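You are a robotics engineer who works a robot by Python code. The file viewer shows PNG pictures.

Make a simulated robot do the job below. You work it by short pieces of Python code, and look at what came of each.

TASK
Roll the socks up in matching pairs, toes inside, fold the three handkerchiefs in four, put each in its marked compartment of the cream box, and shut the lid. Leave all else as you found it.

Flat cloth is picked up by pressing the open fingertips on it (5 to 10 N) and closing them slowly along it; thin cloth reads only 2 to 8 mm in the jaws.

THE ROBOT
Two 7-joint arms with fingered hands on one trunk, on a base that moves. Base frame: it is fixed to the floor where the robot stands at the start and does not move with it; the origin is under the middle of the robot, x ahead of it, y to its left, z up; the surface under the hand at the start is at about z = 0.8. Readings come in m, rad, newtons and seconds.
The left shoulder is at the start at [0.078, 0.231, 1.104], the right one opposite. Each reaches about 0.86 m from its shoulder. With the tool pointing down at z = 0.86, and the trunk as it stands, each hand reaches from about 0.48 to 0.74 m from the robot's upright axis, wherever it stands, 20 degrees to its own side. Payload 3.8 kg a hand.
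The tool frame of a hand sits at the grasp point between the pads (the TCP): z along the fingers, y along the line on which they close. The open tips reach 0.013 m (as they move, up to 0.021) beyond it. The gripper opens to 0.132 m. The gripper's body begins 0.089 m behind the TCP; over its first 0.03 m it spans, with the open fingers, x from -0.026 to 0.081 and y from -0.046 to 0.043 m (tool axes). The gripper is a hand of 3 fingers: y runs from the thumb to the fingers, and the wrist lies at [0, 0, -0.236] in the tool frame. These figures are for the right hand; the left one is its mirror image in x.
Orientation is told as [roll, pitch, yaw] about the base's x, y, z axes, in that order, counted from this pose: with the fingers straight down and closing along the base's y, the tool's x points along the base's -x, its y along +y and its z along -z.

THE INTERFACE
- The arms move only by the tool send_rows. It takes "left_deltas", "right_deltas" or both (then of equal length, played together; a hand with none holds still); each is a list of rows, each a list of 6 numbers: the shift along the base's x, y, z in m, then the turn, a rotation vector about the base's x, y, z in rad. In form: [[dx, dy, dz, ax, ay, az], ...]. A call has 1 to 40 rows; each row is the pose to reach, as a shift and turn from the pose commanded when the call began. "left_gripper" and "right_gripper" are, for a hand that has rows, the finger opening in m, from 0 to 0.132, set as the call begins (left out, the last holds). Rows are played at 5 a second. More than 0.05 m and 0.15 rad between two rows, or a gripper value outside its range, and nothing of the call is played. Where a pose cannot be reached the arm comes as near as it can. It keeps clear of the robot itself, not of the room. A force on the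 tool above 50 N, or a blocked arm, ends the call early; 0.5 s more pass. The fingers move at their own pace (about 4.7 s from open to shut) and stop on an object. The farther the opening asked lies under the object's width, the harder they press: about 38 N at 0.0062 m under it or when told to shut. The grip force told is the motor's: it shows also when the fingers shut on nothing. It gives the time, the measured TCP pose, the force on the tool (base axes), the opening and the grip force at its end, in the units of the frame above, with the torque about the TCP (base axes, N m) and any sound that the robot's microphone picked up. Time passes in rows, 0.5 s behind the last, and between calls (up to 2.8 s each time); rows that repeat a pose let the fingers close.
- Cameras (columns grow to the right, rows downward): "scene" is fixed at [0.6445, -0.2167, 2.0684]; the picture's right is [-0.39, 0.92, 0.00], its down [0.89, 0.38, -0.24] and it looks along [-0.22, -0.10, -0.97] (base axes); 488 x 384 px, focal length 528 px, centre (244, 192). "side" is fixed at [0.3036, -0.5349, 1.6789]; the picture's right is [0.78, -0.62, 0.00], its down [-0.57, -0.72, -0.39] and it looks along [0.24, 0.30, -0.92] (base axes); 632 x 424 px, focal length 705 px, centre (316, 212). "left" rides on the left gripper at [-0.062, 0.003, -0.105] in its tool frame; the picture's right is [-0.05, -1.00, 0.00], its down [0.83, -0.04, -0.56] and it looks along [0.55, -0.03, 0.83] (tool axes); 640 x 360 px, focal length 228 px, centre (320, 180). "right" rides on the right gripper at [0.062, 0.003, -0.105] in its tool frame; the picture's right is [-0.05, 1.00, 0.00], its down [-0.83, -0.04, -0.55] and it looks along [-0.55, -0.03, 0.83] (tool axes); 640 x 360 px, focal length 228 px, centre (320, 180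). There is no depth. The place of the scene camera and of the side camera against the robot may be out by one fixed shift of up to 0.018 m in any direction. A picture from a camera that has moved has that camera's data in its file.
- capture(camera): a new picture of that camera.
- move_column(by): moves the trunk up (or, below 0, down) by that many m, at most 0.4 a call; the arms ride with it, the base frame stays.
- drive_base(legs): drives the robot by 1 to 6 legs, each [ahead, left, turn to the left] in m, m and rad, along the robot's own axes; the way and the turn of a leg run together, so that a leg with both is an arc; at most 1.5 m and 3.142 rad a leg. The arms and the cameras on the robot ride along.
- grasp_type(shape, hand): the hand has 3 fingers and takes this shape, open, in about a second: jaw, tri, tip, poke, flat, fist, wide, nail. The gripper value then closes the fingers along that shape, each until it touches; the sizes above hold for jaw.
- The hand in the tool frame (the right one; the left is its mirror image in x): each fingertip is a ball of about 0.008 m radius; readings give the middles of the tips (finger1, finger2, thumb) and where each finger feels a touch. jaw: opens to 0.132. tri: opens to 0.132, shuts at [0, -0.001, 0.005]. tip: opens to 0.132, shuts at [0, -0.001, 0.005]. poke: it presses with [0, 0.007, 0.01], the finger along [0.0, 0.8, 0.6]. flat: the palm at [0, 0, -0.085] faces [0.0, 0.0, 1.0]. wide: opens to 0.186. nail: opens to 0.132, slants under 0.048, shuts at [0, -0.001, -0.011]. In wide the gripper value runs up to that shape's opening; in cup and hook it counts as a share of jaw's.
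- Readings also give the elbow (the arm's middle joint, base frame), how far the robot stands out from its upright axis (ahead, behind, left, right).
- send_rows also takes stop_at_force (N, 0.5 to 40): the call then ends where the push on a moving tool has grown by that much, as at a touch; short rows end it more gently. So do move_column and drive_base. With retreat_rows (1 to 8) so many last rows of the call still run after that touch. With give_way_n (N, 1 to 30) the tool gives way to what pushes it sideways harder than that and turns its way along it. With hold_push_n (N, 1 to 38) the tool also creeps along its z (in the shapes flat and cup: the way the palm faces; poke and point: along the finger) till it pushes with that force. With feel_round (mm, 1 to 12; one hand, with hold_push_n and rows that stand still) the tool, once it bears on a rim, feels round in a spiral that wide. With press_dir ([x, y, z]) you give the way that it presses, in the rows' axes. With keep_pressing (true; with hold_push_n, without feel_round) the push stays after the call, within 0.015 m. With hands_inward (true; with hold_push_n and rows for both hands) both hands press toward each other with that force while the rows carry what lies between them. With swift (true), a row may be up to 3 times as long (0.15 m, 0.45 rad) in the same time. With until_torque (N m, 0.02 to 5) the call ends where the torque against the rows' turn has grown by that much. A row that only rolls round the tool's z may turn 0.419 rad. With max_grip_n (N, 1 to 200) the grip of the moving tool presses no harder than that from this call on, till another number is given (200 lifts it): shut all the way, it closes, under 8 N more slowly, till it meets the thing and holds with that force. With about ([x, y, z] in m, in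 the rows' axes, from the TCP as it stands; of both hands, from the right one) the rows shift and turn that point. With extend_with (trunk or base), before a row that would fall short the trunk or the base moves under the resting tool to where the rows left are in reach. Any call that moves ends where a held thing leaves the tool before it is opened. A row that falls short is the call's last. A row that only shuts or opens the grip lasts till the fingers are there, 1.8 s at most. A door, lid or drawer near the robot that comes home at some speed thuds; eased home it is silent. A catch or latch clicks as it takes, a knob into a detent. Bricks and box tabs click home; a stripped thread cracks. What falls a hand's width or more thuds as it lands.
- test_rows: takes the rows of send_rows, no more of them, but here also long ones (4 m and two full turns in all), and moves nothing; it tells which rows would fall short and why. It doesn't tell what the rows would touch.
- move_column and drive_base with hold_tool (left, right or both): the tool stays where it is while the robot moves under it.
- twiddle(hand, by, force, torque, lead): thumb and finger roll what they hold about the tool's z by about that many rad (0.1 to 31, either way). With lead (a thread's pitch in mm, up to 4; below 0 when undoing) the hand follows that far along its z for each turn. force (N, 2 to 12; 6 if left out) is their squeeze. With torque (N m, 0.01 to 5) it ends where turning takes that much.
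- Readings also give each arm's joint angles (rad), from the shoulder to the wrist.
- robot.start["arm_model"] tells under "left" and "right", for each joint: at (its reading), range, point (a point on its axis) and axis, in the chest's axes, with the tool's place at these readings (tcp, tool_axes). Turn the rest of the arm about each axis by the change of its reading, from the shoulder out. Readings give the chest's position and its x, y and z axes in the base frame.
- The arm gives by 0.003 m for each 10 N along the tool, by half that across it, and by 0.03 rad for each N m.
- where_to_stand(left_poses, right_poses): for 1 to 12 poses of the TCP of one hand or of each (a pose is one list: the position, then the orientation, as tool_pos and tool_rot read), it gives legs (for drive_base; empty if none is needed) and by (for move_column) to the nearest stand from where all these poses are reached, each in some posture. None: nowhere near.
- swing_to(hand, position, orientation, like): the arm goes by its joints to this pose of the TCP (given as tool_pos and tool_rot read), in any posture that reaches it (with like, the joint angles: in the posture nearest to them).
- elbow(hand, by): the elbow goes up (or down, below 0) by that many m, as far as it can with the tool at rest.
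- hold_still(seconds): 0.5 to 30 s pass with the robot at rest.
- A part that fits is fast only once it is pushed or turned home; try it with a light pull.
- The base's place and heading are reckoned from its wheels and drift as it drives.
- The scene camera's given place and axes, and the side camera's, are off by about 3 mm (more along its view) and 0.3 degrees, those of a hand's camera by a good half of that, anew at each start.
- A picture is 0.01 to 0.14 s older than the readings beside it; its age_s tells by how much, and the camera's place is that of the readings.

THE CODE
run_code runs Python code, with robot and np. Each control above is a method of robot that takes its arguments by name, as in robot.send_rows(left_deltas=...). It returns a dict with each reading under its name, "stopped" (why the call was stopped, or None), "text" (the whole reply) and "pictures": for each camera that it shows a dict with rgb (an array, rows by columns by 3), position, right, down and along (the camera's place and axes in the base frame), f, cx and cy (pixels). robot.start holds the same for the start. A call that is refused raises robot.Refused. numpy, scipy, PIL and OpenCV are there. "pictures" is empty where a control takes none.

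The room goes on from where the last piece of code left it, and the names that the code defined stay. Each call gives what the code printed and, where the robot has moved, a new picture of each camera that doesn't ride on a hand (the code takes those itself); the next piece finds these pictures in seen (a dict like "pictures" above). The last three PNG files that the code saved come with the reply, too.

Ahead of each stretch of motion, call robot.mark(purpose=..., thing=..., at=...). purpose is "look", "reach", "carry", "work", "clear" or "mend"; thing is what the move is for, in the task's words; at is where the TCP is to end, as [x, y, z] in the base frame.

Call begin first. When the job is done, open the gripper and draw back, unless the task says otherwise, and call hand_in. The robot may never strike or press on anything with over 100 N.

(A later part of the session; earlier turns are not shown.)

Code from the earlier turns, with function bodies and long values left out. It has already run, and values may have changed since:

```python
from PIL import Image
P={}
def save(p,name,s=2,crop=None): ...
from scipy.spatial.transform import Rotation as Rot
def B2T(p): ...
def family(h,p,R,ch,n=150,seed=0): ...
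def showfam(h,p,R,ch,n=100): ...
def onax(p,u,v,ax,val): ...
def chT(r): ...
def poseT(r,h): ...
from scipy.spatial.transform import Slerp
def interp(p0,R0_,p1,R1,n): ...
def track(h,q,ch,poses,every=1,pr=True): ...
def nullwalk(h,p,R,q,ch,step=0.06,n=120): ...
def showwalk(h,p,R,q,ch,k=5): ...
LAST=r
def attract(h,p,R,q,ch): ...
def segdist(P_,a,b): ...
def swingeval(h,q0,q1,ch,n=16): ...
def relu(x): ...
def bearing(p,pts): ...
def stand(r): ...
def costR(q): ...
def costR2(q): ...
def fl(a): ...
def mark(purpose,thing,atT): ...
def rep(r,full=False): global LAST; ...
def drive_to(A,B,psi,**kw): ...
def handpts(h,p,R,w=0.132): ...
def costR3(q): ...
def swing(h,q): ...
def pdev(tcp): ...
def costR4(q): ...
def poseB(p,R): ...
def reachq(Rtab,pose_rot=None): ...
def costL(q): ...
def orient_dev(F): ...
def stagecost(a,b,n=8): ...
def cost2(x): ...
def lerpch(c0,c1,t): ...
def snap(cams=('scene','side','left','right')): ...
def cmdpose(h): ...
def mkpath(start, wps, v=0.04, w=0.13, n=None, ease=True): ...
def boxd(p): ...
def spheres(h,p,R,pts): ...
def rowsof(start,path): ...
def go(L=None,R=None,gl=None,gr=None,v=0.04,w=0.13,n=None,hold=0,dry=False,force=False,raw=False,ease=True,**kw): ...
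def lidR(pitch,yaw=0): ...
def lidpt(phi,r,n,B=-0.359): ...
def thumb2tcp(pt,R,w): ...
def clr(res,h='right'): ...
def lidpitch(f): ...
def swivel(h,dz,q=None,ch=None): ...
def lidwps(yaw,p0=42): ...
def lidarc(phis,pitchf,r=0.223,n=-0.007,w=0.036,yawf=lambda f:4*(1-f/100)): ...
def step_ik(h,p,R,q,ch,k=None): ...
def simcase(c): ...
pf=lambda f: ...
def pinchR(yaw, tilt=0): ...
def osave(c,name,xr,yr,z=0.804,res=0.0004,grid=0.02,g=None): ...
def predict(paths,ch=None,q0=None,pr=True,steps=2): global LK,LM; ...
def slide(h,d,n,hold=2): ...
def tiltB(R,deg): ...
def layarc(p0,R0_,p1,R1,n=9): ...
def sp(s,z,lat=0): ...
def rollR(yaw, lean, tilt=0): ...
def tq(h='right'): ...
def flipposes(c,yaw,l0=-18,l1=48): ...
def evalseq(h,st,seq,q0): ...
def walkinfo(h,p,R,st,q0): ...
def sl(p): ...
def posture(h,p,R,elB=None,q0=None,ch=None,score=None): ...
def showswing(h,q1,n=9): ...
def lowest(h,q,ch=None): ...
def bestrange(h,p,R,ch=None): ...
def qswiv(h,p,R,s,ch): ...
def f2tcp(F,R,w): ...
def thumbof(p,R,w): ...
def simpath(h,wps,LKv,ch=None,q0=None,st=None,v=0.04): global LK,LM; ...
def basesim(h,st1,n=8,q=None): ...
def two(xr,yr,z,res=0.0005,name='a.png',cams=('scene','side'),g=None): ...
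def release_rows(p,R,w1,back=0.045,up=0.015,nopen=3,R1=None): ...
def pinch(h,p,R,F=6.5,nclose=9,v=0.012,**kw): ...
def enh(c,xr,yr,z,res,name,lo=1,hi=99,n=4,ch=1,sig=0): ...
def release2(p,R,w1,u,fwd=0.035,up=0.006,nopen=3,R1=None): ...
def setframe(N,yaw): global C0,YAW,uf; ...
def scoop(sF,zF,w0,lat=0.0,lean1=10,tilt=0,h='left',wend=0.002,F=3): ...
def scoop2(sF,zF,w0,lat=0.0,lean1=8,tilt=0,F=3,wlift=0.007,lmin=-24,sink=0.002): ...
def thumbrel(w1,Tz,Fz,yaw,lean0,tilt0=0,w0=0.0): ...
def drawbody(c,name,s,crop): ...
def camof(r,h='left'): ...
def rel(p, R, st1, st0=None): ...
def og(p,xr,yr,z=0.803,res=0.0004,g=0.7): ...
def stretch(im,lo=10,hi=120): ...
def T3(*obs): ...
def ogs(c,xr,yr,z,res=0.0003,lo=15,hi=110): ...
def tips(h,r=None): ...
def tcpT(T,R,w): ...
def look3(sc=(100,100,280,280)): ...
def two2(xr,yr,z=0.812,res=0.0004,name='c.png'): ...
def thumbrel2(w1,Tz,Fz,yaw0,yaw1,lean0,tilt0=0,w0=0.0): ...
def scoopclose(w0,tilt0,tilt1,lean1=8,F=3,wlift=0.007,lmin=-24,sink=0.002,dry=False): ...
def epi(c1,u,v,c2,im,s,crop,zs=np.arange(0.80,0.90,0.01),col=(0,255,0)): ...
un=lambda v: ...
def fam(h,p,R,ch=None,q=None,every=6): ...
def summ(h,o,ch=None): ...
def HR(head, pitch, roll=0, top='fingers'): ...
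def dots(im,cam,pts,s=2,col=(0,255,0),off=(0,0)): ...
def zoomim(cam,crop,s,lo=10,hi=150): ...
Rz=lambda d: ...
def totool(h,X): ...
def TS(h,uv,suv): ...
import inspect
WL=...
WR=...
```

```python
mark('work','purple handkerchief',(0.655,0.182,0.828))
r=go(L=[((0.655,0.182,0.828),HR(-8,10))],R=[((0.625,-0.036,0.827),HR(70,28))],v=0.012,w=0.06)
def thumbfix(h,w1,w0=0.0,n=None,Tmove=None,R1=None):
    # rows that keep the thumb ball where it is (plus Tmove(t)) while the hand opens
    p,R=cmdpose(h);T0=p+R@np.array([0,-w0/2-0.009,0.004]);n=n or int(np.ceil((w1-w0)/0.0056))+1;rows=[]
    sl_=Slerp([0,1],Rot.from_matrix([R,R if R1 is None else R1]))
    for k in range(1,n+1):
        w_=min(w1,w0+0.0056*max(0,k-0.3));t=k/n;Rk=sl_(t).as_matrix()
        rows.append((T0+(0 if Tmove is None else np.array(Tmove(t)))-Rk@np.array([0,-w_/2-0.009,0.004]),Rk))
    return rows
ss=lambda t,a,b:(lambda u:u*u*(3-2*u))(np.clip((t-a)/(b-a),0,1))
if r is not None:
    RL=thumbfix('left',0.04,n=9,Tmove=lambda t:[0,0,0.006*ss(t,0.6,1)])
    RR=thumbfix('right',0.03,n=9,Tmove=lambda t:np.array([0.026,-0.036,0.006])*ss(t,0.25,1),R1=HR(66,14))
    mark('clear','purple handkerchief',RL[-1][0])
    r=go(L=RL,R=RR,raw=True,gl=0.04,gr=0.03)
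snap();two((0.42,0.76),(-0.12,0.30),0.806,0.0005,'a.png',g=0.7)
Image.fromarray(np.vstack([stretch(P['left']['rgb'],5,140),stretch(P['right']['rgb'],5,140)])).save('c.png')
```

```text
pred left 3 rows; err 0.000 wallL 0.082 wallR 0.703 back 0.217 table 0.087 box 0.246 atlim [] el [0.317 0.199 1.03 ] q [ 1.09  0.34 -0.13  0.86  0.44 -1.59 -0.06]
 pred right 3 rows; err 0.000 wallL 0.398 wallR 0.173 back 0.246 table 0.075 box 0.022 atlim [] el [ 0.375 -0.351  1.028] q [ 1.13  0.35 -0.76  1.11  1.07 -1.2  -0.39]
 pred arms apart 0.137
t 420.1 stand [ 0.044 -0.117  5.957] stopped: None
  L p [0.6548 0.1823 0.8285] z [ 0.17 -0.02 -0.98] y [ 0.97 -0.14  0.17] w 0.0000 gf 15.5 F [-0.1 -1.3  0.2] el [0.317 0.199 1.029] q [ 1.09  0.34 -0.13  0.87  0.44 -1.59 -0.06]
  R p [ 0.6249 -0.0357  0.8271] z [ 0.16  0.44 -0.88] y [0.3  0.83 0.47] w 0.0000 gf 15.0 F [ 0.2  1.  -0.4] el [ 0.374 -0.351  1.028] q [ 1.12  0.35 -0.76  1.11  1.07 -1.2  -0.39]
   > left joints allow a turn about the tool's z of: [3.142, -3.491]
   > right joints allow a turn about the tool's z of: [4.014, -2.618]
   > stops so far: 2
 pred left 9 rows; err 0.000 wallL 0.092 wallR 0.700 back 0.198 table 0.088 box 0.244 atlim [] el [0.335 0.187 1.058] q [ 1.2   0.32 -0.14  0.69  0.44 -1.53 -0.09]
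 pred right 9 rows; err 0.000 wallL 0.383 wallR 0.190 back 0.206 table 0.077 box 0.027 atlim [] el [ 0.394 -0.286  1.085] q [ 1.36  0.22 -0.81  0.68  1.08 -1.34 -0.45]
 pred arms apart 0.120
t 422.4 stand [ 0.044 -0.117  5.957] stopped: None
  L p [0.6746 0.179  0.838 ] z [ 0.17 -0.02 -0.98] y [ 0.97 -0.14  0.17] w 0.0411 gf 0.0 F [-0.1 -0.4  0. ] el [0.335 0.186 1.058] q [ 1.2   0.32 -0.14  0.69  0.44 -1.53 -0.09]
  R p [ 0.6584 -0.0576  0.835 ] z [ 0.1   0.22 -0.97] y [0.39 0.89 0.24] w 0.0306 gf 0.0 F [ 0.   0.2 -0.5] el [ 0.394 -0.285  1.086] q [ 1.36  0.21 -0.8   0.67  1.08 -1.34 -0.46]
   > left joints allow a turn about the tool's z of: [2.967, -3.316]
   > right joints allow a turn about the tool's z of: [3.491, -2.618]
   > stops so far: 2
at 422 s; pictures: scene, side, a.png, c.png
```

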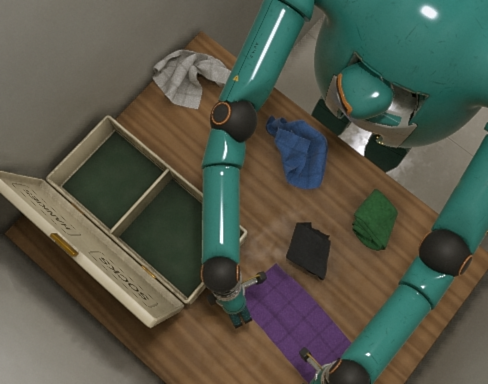

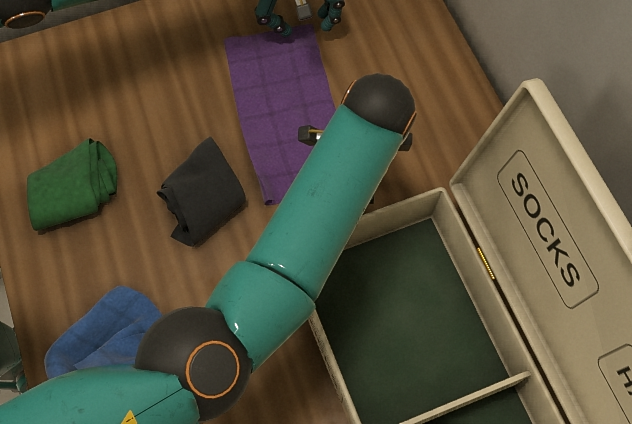

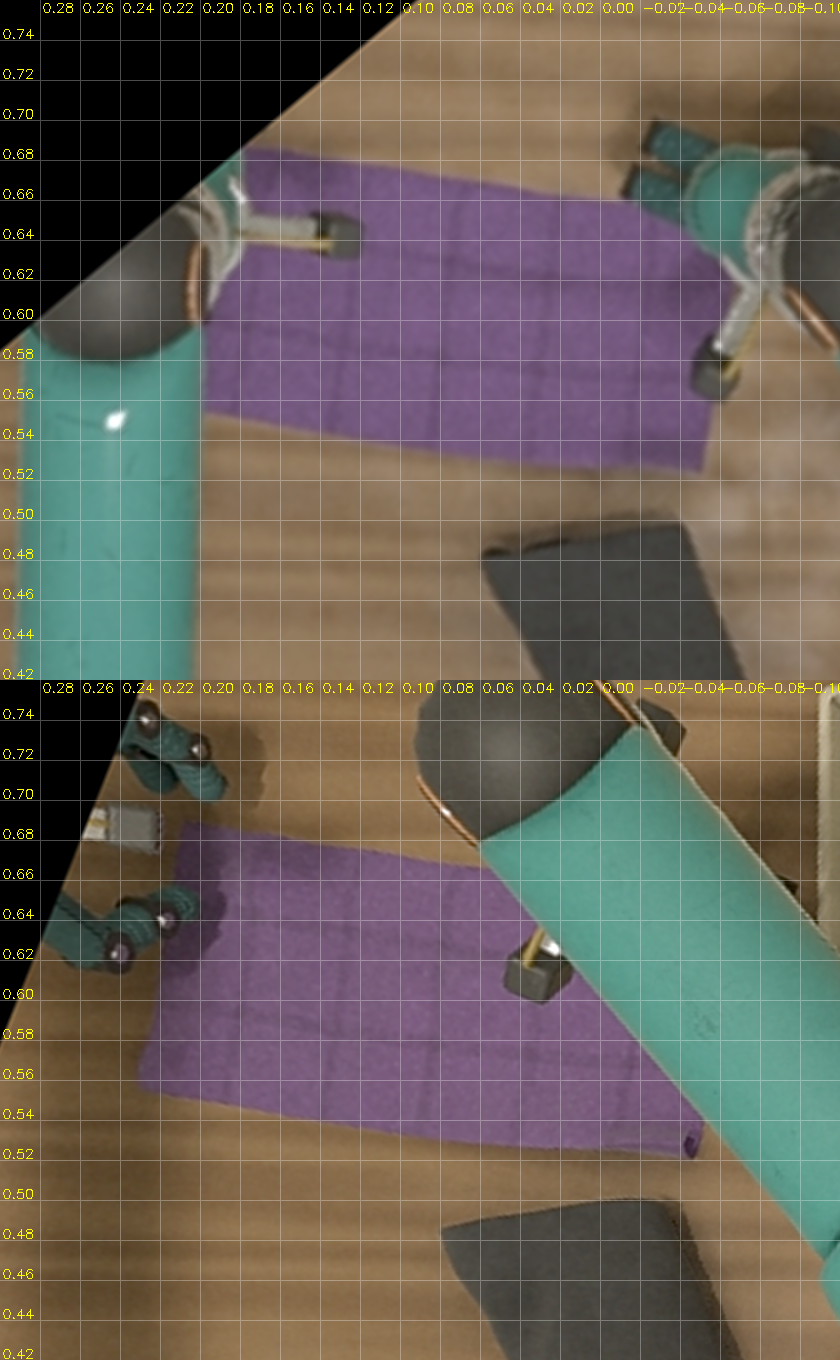

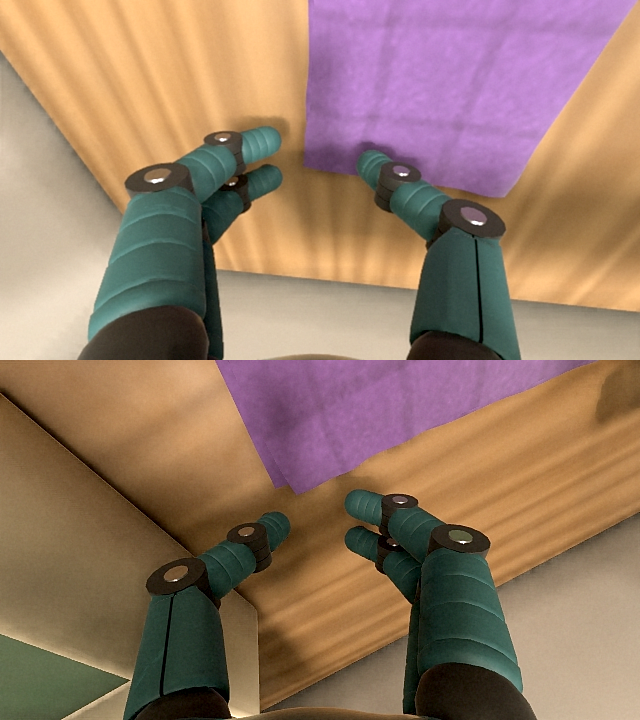

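```python
Image.fromarray(np.hstack([ogs('left',(0.52,0.72),(0.10,0.26),0.805,0.0003,20,140),ogs('right',(0.52,0.72),(-0.10,0.06),0.805,0.0003,15,120)])).save('a.png')
save(stretch(P['left']['rgb'],20,140),'b.png',4,(280,100,580,230))
ch=chT(LAST)
for yaw in (-188,172):
  W=[((0.645,0.19,0.86),rollR(-140,-4,4)),((0.615,0.19,0.83),rollR(-188,0,4)),((0.615,0.19,0.815),rollR(-188,0,4)),((0.61,0.16,0.88),rollR(-188,20,4)),((0.60,0.09,0.92),rollR(-188,30,4)),((0.585,-0.03,0.83),rollR(-188,40,4))]
  ok,o=simpath('left',W,0.0);print(ok,summ('left',o));break
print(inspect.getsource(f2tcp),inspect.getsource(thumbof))
```

```text
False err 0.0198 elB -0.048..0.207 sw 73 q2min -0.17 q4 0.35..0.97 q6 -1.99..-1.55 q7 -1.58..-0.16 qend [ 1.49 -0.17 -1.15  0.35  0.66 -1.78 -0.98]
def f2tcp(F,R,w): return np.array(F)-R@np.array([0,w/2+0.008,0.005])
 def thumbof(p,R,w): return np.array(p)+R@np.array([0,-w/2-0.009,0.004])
at 422 s; pictures: scene, side, a.png, b.png
```

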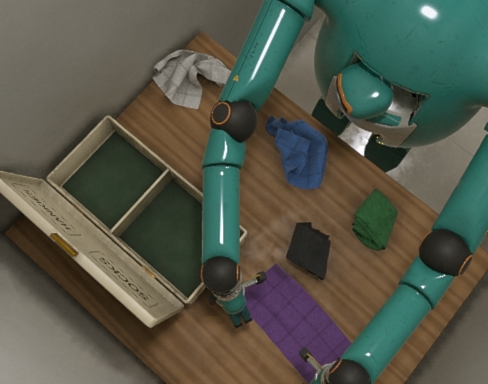

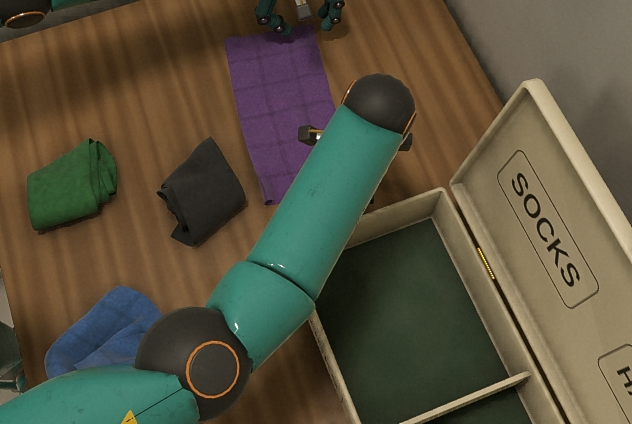

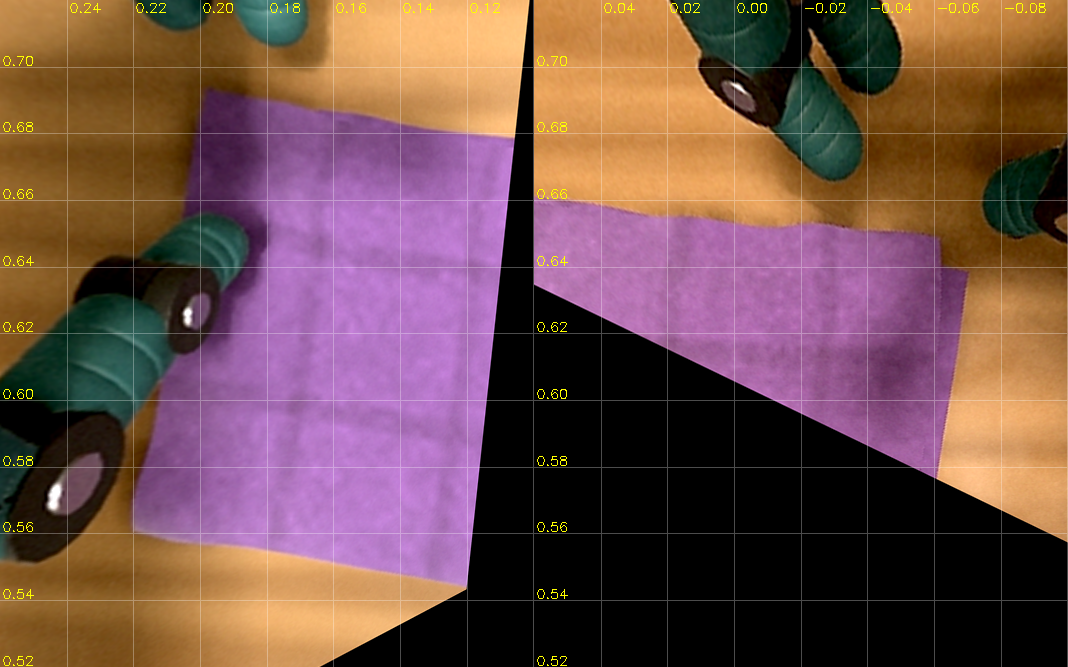

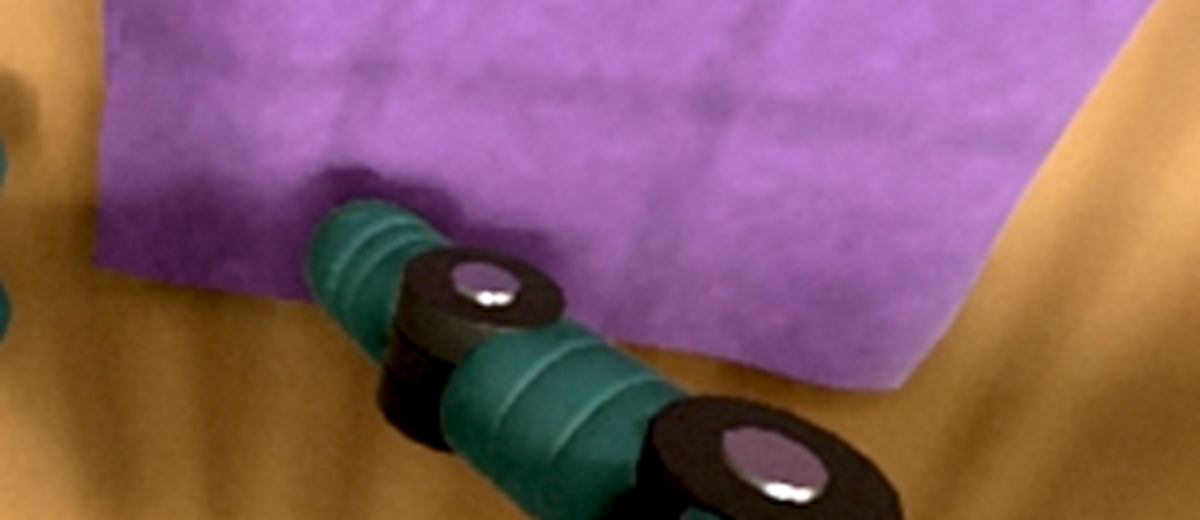

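```python
YAW=-188.3
W=[((0.650,0.185,0.85),rollR(-135,-5,4)),((0.625,0.186,0.835),rollR(YAW,-3,1)),((0.623,0.186,0.817),rollR(YAW,-3,0)),((0.617,0.15,0.88),rollR(YAW,12,5)),((0.608,0.08,0.915),rollR(YAW,22,10)),((0.595,-0.03,0.83),rollR(YAW,28,11))]
ok,oL=simpath('left',W,0.0);print(ok,summ('left',oL))
for cand in [[((0.655,-0.075,0.90),HR(55,22)),((0.65,-0.16,1.05),HR(35,50)),((0.66,-0.24,1.12),HR(25,62))],
             [((0.655,-0.075,0.90),HR(55,22)),((0.66,-0.16,1.0),HR(30,35)),((0.68,-0.30,1.02),HR(5,40))],
             [((0.655,-0.075,0.90),HR(55,22)),((0.66,-0.16,1.0),HR(30,30)),((0.66,-0.32,0.99),HR(0,22))]]:
    ok,o=simpath('right',cand,0.0);a=o[-1]
    d=min((np.linalg.norm(a[3][0][:,None]-b[3][0][None],axis=-1)-a[3][1][:,None]-b[3][1][None]).min() for b in oL)
    print(ok,summ('right',o),'apart %.3f'%d)
```

```text
False err 0.0346 elB 0.013..0.209 sw -127 q2min -0.22 q4 0.05..0.82 q6 -1.97..-1.54 q7 -1.62..-0.16 qend [ 1.58 -0.22 -0.73  0.05  0.49 -1.67 -1.18]
False err 0.0001 elB -0.530..-0.308 sw 52 q2min 0.28 q4 0.83..2.00 q6 -1.39..-1.28 q7 -0.34..0.53 qend [ 0.92  0.87 -0.29  2.    0.74 -1.28  0.53] apart 0.087
False err 0.0001 elB -0.514..-0.308 sw 57 q2min 0.28 q4 0.83..1.77 q6 -1.55..-1.36 q7 -0.34..0.74 qend [ 1.01  0.85 -0.46  1.77  0.73 -1.55  0.74] apart 0.054
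True err 0.0001 elB -0.500..-0.309 sw 57 q2min 0.28 q4 0.84..1.59 q6 -1.74..-1.36 q7 -0.33..0.73 qend [ 1.1   0.83 -0.5   1.57  0.92 -1.74  0.73] apart 0.063
at 422 s; pictures: scene, side
```

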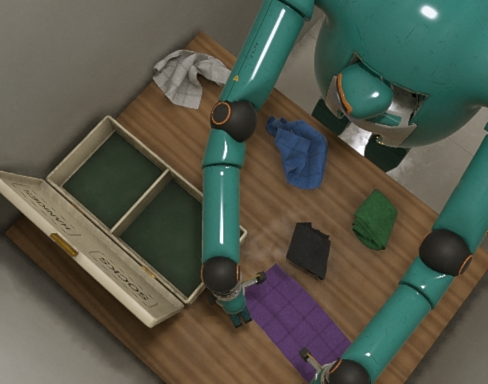

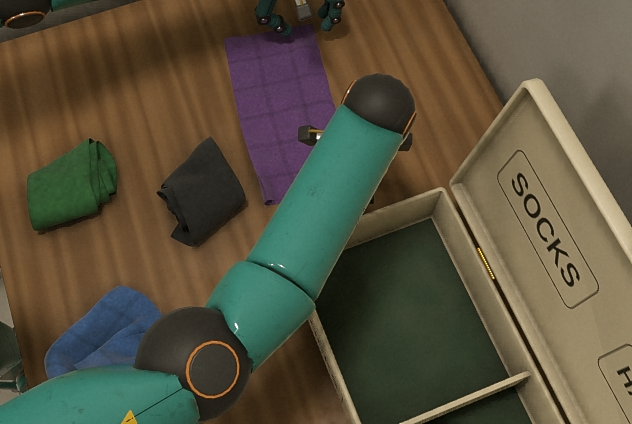

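```python
for tl,ln in ((-8,28),(-12,28),(-12,35)):
    W=[((0.650,0.185,0.85),rollR(-135,-5,-4)),((0.625,0.186,0.835),rollR(YAW,-3,-1)),((0.623,0.186,0.817),rollR(YAW,-3,0)),((0.617,0.15,0.88),rollR(YAW,12,-5)),((0.608,0.08,0.915),rollR(YAW,22,tl)),((0.595,-0.03,0.83),rollR(YAW,ln,tl))]
    ok,oL=simpath('left',W,0.0);print(ok,summ('left',oL),oL[-1][2][5].round(3))
for cand in [[((0.655,-0.075,0.90),HR(55,22)),((0.66,-0.16,1.0),HR(30,30)),((0.66,-0.32,0.99),HR(0,22))],
             [((0.655,-0.075,0.90),HR(55,22)),((0.66,-0.16,0.98),HR(30,25)),((0.66,-0.32,0.96),HR(0,16))],
             [((0.655,-0.075,0.90),HR(55,22)),((0.66,-0.16,0.98),HR(30,25)),((0.66,-0.32,0.96),HR(-20,20))]]:
    ok,o=simpath('right',cand,0.0);a=o[-1]
    d=min((np.linalg.norm(a[3][0][:,None]-b[3][0][None],axis=-1)-a[3][1][:,None]-b[3][1][None]).min() for b in oL)
    print(ok,summ('right',o),'apart %.3f'%d)
```

```text
True err 0.0001 elB 0.068..0.220 sw 47 q2min 0.00 q4 0.71..1.24 q6 -1.98..-1.54 q7 -1.58..-0.15 qend [ 1.24  0.   -0.79  0.89  0.3  -1.81 -1.01] [ 0.547 -0.134  1.037]
True err 0.0001 elB 0.083..0.220 sw 47 q2min 0.04 q4 0.71..1.34 q6 -1.95..-1.54 q7 -1.58..-0.15 qend [ 1.19  0.04 -0.81  1.01  0.27 -1.8  -0.99] [ 0.531 -0.13   1.034]
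True err 0.0001 elB 0.062..0.220 sw 50 q2min -0.01 q4 0.71..1.34 q6 -1.96..-1.54 q7 -1.58..-0.15 qend [ 1.23 -0.01 -0.88  0.91  0.22 -1.82 -0.98] [ 0.527 -0.154  1.019]
True err 0.0001 elB -0.500..-0.309 sw 57 q2min 0.28 q4 0.84..1.59 q6 -1.74..-1.36 q7 -0.33..0.73 qend [ 1.1   0.83 -0.5   1.57  0.92 -1.74  0.73] apart 0.077
True err 0.0001 elB -0.489..-0.308 sw 58 q2min 0.28 q4 0.84..1.49 q6 -1.74..-1.36 q7 -0.34..0.68 qend [ 1.11  0.8  -0.53  1.45  0.95 -1.74  0.68] apart 0.074
True err 0.0002 elB -0.475..-0.309 sw 56 q2min 0.28 q4 0.84..1.54 q6 -1.81..-1.37 q7 -0.33..1.05 qend [ 1.11  0.75 -0.53  1.5   0.79 -1.81  1.05] apart 0.080
at 422 s; pictures: scene, side
```

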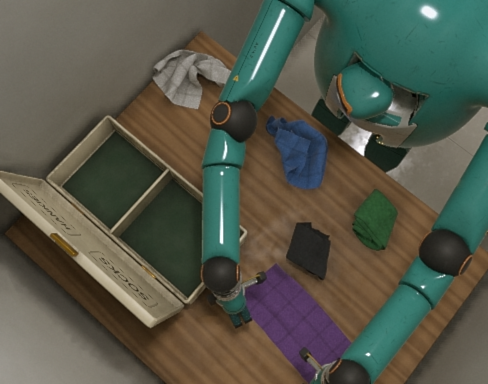

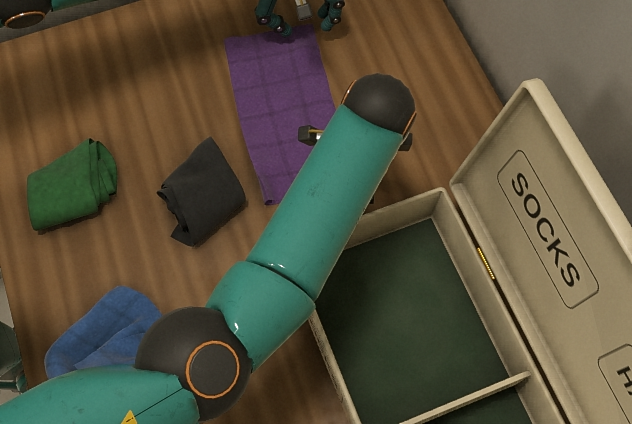

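```python
mark('reach','purple handkerchief',(0.623,0.186,0.826))
r=go(L=[((0.650,0.183,0.85),rollR(-135,-5,-4)),((0.626,0.186,0.84),rollR(-175,-3,-1)),((0.623,0.186,0.827),rollR(YAW,-3,0))],
     R=[((0.655,-0.075,0.90),HR(55,20)),((0.655,-0.16,0.975),HR(30,20)),((0.655,-0.30,0.965),HR(5,16))],gl=0.042)
snap();Image.fromarray(ogs('left',(0.52,0.72),(0.08,0.26),0.805,0.0003,20,140)).save('a.png')
save(stretch(P['left']['rgb'],10,140),'b.png',2);two((0.46,0.72),(-0.12,0.30),0.806,0.0006,'c.png',g=0.7)
p,R=cmdpose('left');print(thumbof(p,R,0.042))
```

```text
pred left 14 rows; err 0.000 wallL 0.070 wallR 0.701 back 0.199 table 0.088 box 0.245 atlim [] el [0.326 0.217 1.057] q [ 1.17  0.43 -0.37  0.75  0.73 -1.67 -1.59]
 pred right 14 rows; err 0.000 wallL 0.394 wallR 0.052 back 0.208 table 0.106 box 0.041 atlim [] el [ 0.372 -0.483  1.09 ] q [ 1.13  0.79 -0.55  1.47  0.98 -1.74  0.64]
 pred arms apart 0.134
t 425.6 stand [ 0.044 -0.117  5.957] stopped: None
  L p [0.6235 0.1864 0.8267] z [-0.01 -0.05 -1.  ] y [-0.14 -0.99  0.05] w 0.0418 gf 0.0 F [-0.5 -0.4  0.2] el [0.327 0.217 1.056] q [ 1.17  0.44 -0.36  0.76  0.73 -1.67 -1.58]
  R p [ 0.6547 -0.3003  0.9651] z [ 0.28  0.03 -0.96] y [0.96 0.08 0.28] w 0.0306 gf 0.1 F [-0.3  0.4 -0.3] el [ 0.371 -0.486  1.092] q [ 1.13  0.8  -0.56  1.48  0.99 -1.73  0.65]
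   > left joints allow a turn about the tool's z of: [1.396, -4.887]
   > right joints allow a turn about the tool's z of: [2.618, -3.665]
   > stops so far: 2
[0.62729453 0.21504358 0.8211819 ]
at 426 s; pictures: scene, side, a.png, b.png, c.png
```

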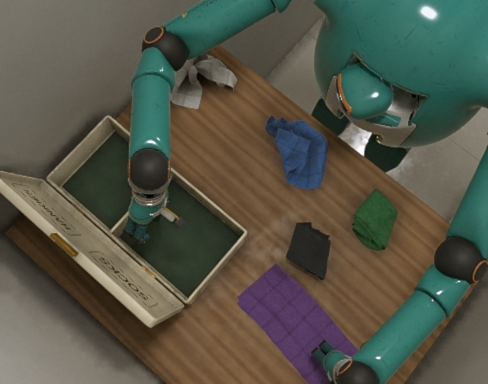

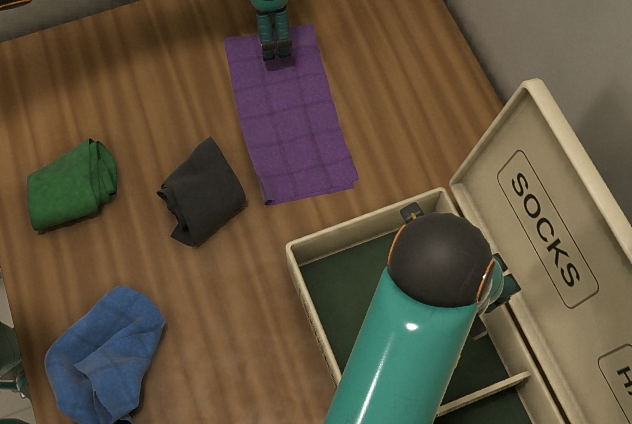

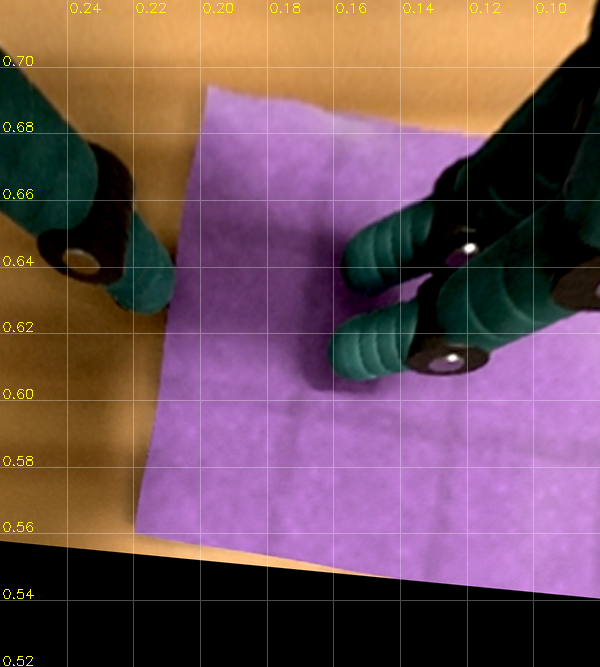

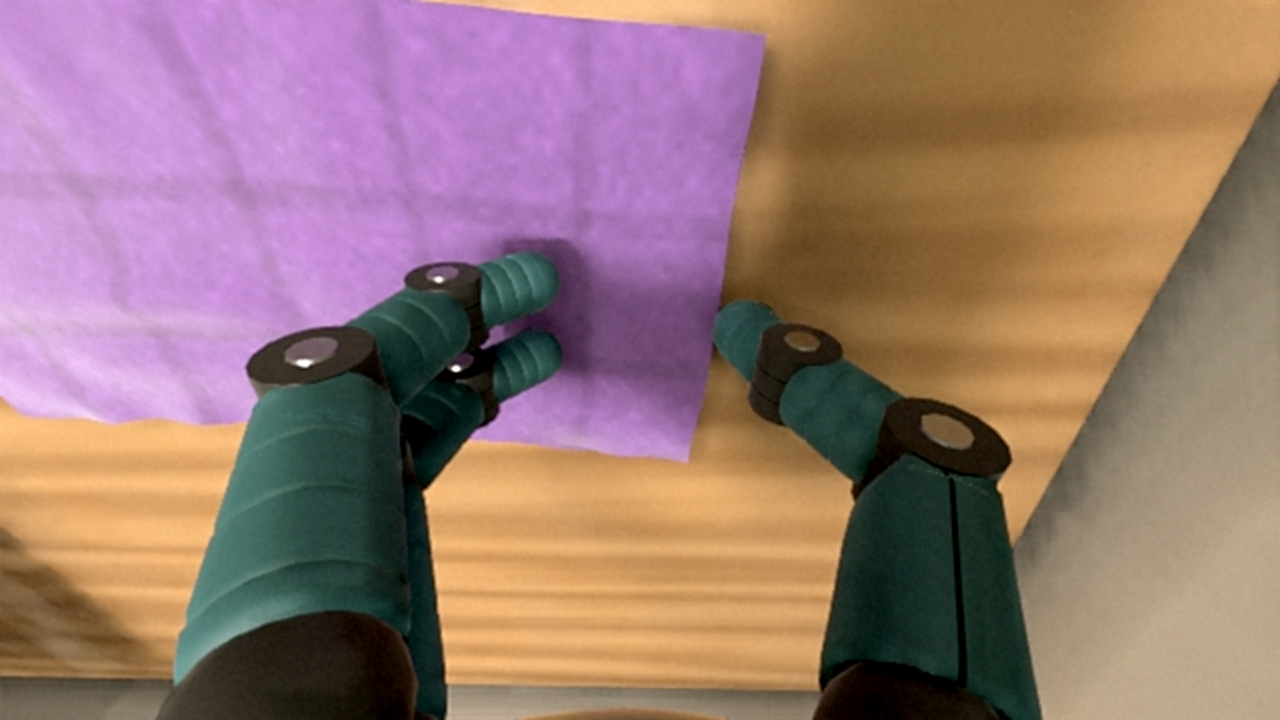

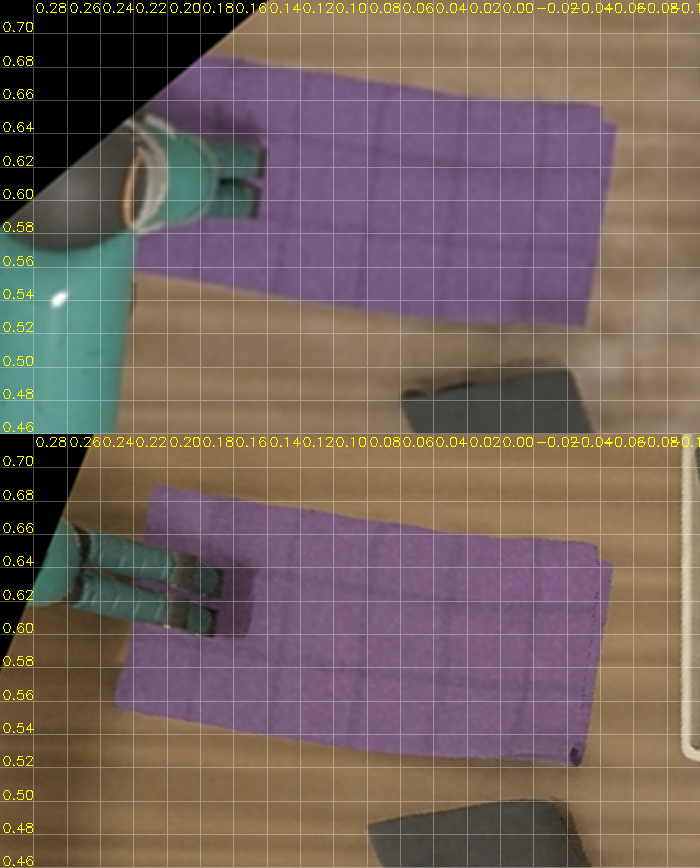

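```python
mark('reach','purple handkerchief',(0.623,0.187,0.815))
r=go(L=[((0.623,0.187,0.8175),rollR(YAW,-3,0))],v=0.012)
r=go(L=[],n=3,hold_push_n=6,max_grip_n=15,force=True);print('tq',tq('left'),tips('left'))
snap(['left']);save(stretch(P['left']['rgb'],10,140),'b.png',4,(200,80,460,250))
```

```text
pred left 2 rows; err 0.000 wallL 0.073 wallR 0.716 back 0.220 table 0.078 box 0.291 atlim [] el [0.326 0.216 1.054] q [ 1.16  0.43 -0.37  0.74  0.73 -1.65 -1.59]
t 426.3 stand [ 0.044 -0.117  5.957] stopped: None
  L p [0.6228 0.1877 0.8178] z [-0.01 -0.05 -1.  ] y [-0.14 -0.99  0.05] w 0.0418 gf 0.0 F [-0.2 -0.2  0.2] el [0.326 0.216 1.053] q [ 1.16  0.43 -0.37  0.74  0.73 -1.65 -1.59]
  R p [ 0.6548 -0.3     0.9652] z [ 0.28  0.02 -0.96] y [0.96 0.09 0.28] w 0.0306 gf 0.1 F [-0.6  0.5 -0.5] el [ 0.372 -0.486  1.092] q [ 1.14  0.8  -0.56  1.48  0.99 -1.73  0.65]
   > left joints allow a turn about the tool's z of: [1.396, -4.887]
   > stops so far: 2
 pred left 3 rows; err 0.000 wallL 0.074 wallR 0.716 back 0.220 table 0.079 box 0.291 atlim [] el [0.326 0.216 1.053] q [ 1.16  0.43 -0.37  0.74  0.73 -1.65 -1.59]
t 427.3 stand [ 0.044 -0.117  5.957] stopped: None
  L p [0.6228 0.1884 0.8167] z [-0.01 -0.05 -1.  ] y [-0.14 -0.99  0.05] w 0.0425 gf 0.1 F [-1.5 -0.   6.5] el [0.327 0.215 1.054] q [ 1.17  0.43 -0.37  0.73  0.72 -1.64 -1.59]
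  R p [ 0.6539 -0.3002  0.9641] z [ 0.28  0.03 -0.96] y [0.96 0.09 0.28] w 0.0306 gf 0.0 F [-0.5  0.4 -0.4] el [ 0.372 -0.486  1.091] q [ 1.13  0.8  -0.56  1.48  0.99 -1.73  0.65]
   > left_mean force: [-0.98, 0.51, 5.03]
   > left_touch: [-, -, [0.0043, -0.0315, 0.0138]]
   > right_mean force: [-0.32, 0.54, -0.34]
   > left joints allow a turn about the tool's z of: [1.396, -4.887]
   > stops so far: 2
tq [ 0.228 -0.004 -0.041] ['left_fingertips: [[-0.0115, 0.0286, 0.0052], [0.0123, 0.0285, 0.0042], [-0.0001, -0.0297, 0.0024]]', 'left_touch: [-, -, [0.0043, -0.0315, 0.0138]]']
at 427 s; pictures: scene, side, b.png
```

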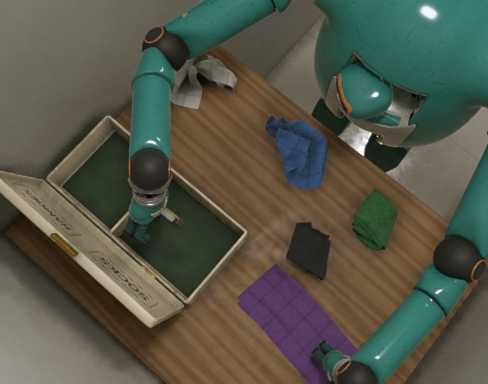

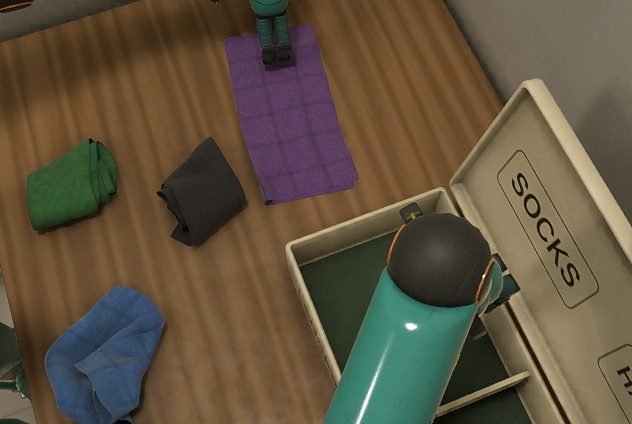

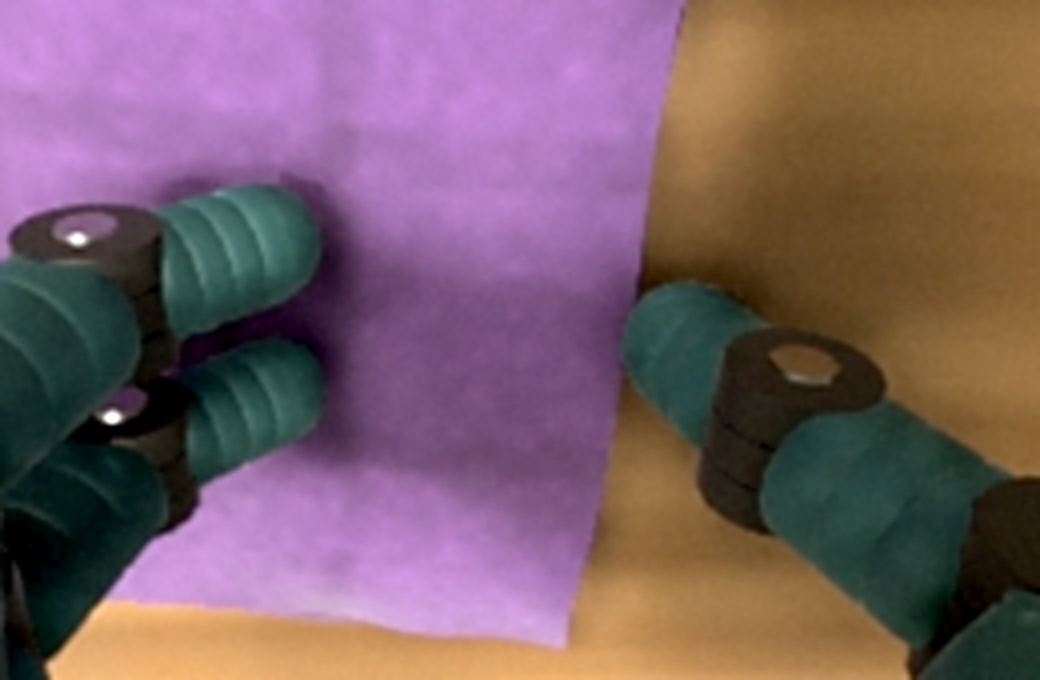

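```python
p,R=cmdpose('left')
r=go(L=[(p+[0,0,-0.0012],rollR(YAW,0,0))],n=2,hold=1,hold_push_n=7);print('tq',tq('left'),tips('left'))
snap(['left']);save(stretch(P['left']['rgb'],10,140),'b.png',4,(200,80,460,250))
```

```text
pred left 3 rows; err 0.000 wallL 0.077 wallR 0.714 back 0.221 table 0.073 box 0.285 atlim [] el [0.325 0.212 1.05 ] q [ 1.16  0.42 -0.4   0.76  0.69 -1.64 -1.57]
t 428.4 stand [ 0.044 -0.117  5.957] stopped: None
  L p [0.6232 0.1865 0.8166] z [ 0.   -0.01 -1.  ] y [-0.15 -0.99  0.01] w 0.0411 gf 0.1 F [-1.3 -0.4  7. ] el [0.326 0.214 1.052] q [ 1.16  0.42 -0.39  0.76  0.7  -1.65 -1.57]
  R p [ 0.6541 -0.3004  0.9649] z [ 0.28  0.03 -0.96] y [0.96 0.09 0.28] w 0.0306 gf 0.0 F [-0.4  0.4 -0.4] el [ 0.372 -0.486  1.092] q [ 1.14  0.8  -0.56  1.48  0.99 -1.73  0.65]
   > left_touch: [-, -, [0.004, -0.0341, 0.0151]]
   > left joints allow a turn about the tool's z of: [1.396, -4.887]
   > stops so far: 2
tq [0.004 0.031 0.   ] ['left_fingertips: [[-0.0122, 0.0283, 0.0048], [0.0124, 0.0281, 0.0048], [0.0005, -0.0305, 0.0048]]', 'left_touch: [-, -, [0.004, -0.0341, 0.0151]]']
at 428 s; pictures: scene, side, b.png
```

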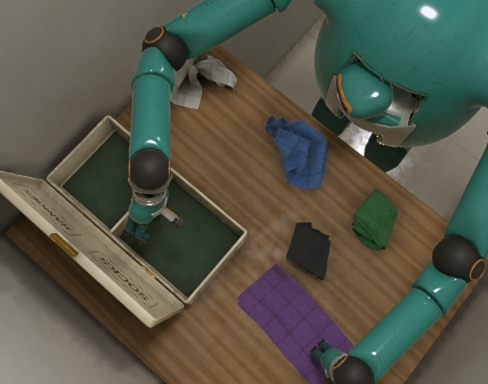

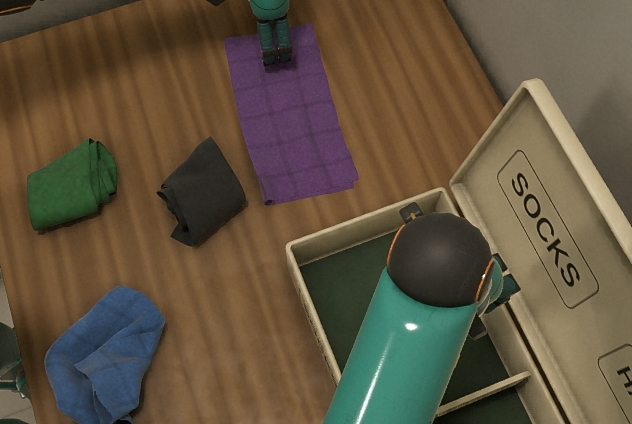

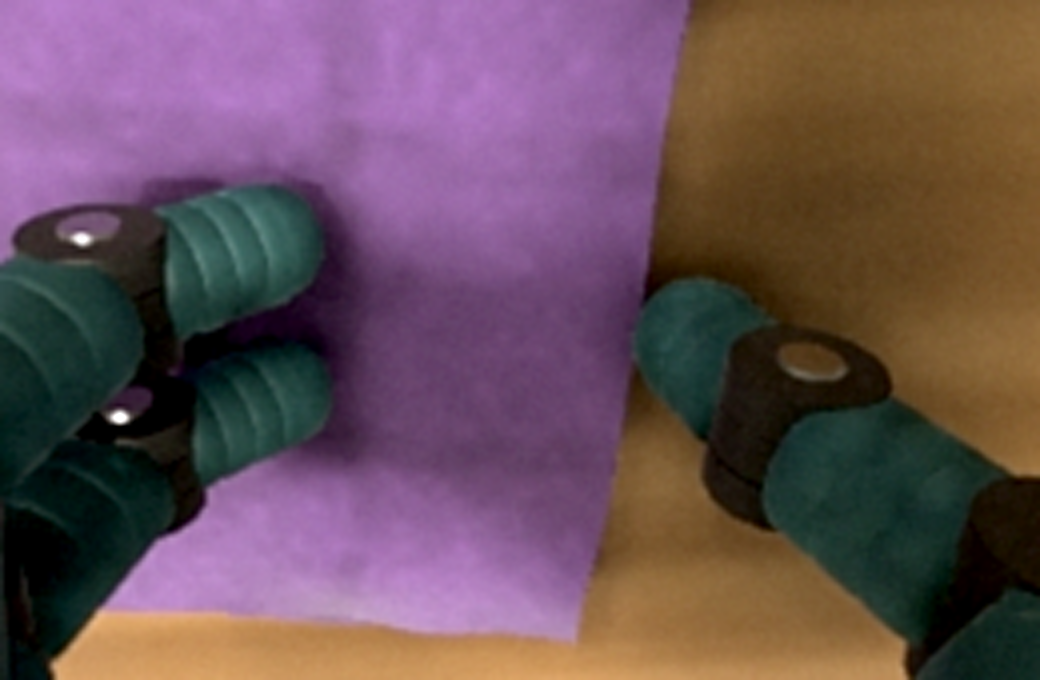

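```python
p,R=cmdpose('left')
rows=[(p,rollR(YAW,0,0))]*6+[(p,rollR(YAW,l,0)) for l in (2,5,8,8)]
r=go(L=rows,raw=True,gl=0.0,hold_push_n=7);print('tq',tq('left'),tips('left'))
snap();save(stretch(P['left']['rgb'],10,140),'b.png',4,(200,60,460,250));two((0.46,0.72),(-0.12,0.30),0.806,0.0006,'c.png',g=0.7)
```

```text
pred left 10 rows; err 0.000 wallL 0.077 wallR 0.705 back 0.222 table 0.073 box 0.264 atlim [] el [0.324 0.207 1.045] q [ 1.15  0.41 -0.47  0.83  0.6  -1.66 -1.49]
t 430.9 stand [ 0.044 -0.117  5.957] stopped: None
  L p [0.6238 0.1866 0.8172] z [ 0.02  0.14 -0.99] y [-0.14 -0.98 -0.14] w 0.0000 gf 15.1 F [-0.  -1.4  5.8] el [0.326 0.207 1.047] q [ 1.16  0.41 -0.47  0.82  0.6  -1.67 -1.48]
  R p [ 0.6543 -0.3002  0.9648] z [ 0.28  0.03 -0.96] y [0.96 0.09 0.28] w 0.0306 gf 0.1 F [-0.7  0.5 -0.2] el [ 0.372 -0.486  1.092] q [ 1.14  0.8  -0.56  1.48  0.99 -1.73  0.65]
   > left joints allow a turn about the tool's z of: [1.571, -4.887]
   > stops so far: 2
tq [ 0.049 -0.014 -0.008] ['left_fingertips: [[-0.0119, 0.0071, 0.0053], [0.0118, 0.0072, 0.0039], [0.0004, -0.0052, 0.0025]]']
at 431 s; pictures: scene, side, b.png, c.png
```

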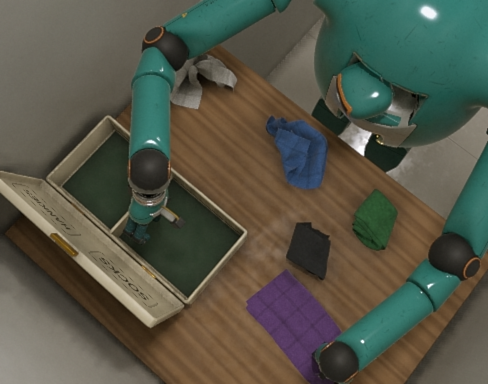

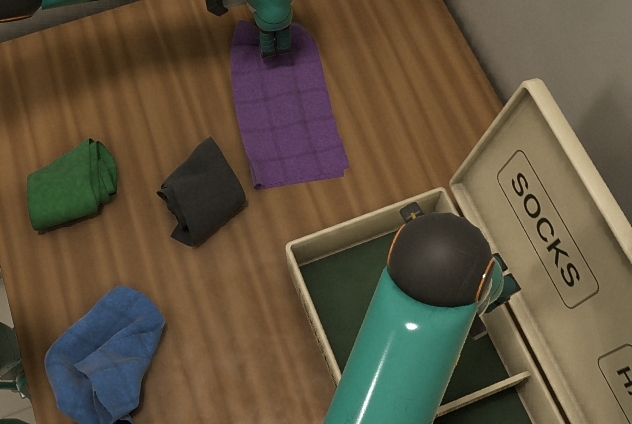

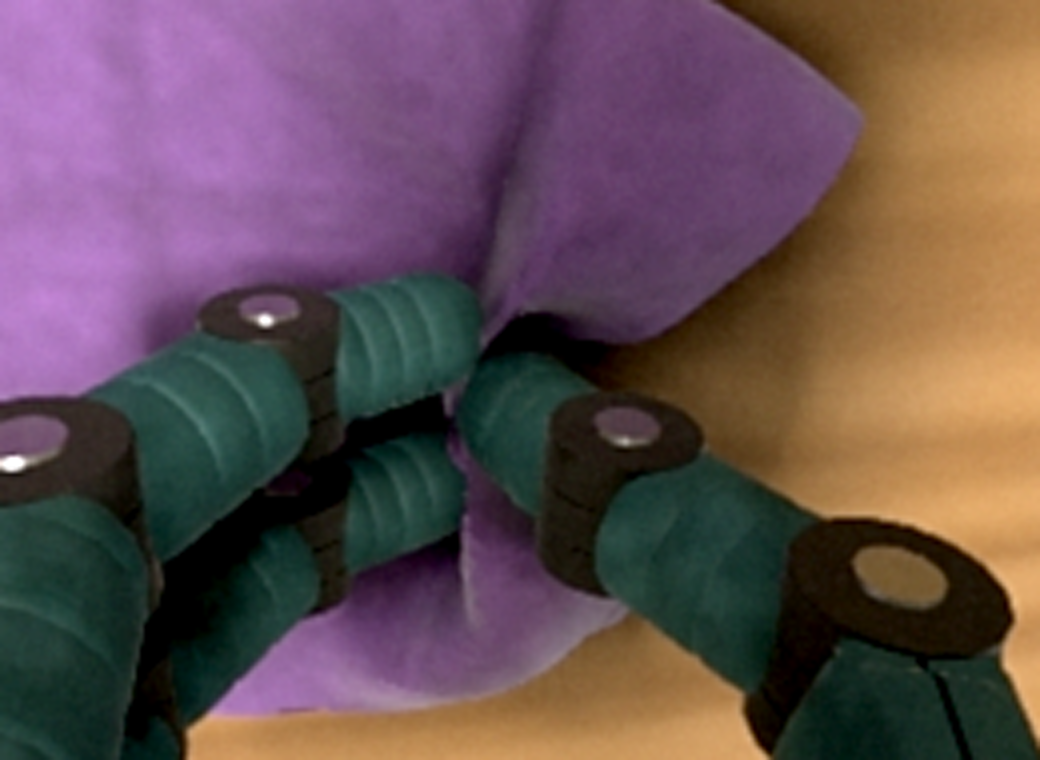

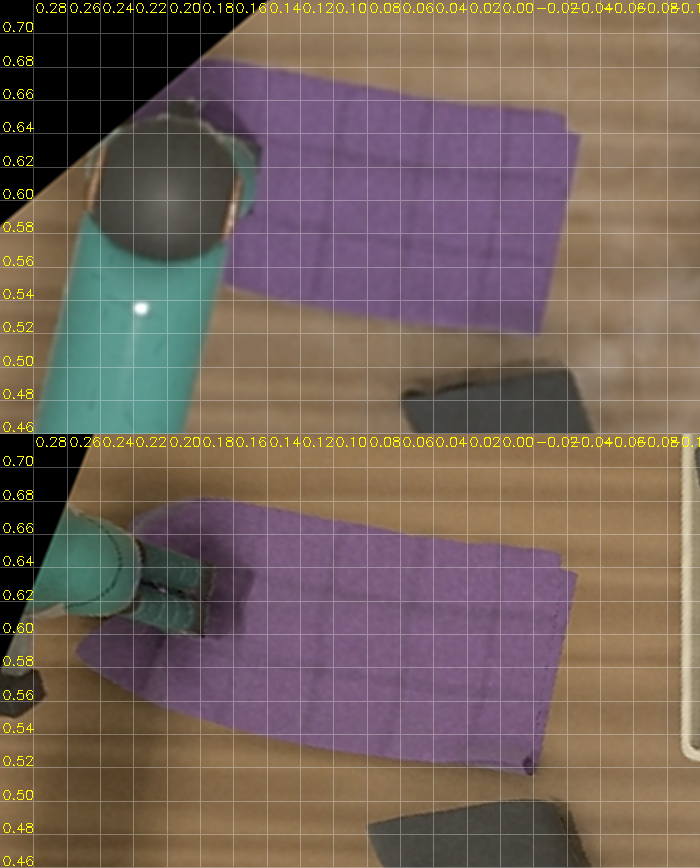

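```python
def Ln(B): return 0.588+(B+0.041)*0.155
mark('work','purple handkerchief',(Ln(0.01),0.01,0.84))
W=[((Ln(0.178),0.178,0.845),rollR(YAW,14,-2)),((Ln(0.15),0.15,0.88),rollR(YAW,20,-5)),((Ln(0.10),0.10,0.90),rollR(YAW,27,-8))]
r=go(L=W,v=0.02,w=0.08);print(tips('left'))
snap();save(stretch(P['left']['rgb'],10,140),'b.png',2);save(stretch(P['side']['rgb'],15,130),'a.png',4,(180,0,420,220))
```

```text
pred left 8 rows; err 0.000 wallL 0.078 wallR 0.550 back 0.230 table 0.082 box 0.165 atlim [] el [0.33  0.177 1.043] q [ 1.18  0.33 -0.66  1.24  0.38 -1.96 -1.19]
   alt left elbow B range 0.191 0.212 end [0.337 0.191 1.063] ok True
t 433.2 stand [ 0.044 -0.117  5.957] stopped: None
  L p [0.6094 0.0994 0.9008] z [ 0.21  0.43 -0.88] y [-0.13 -0.88 -0.46] w 0.0000 gf 15.1 F [ 0.6 -0.7  0.5] el [0.331 0.178 1.043] q [ 1.18  0.33 -0.66  1.25  0.38 -1.96 -1.18]
  R p [ 0.6546 -0.2998  0.9651] z [ 0.28  0.03 -0.96] y [0.96 0.09 0.28] w 0.0306 gf 0.0 F [-0.5  0.5 -0.4] el [ 0.372 -0.486  1.092] q [ 1.14  0.8  -0.56  1.48  0.99 -1.73  0.65]
   > left joints allow a turn about the tool's z of: [2.094, -4.887]
   > stops so far: 2
['left_fingertips: [[-0.0119, 0.0071, 0.0053], [0.0114, 0.006, 0.0042], [0.0004, -0.0042, 0.0039]]']
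at 434 s; pictures: scene, side, b.png, a.png
```

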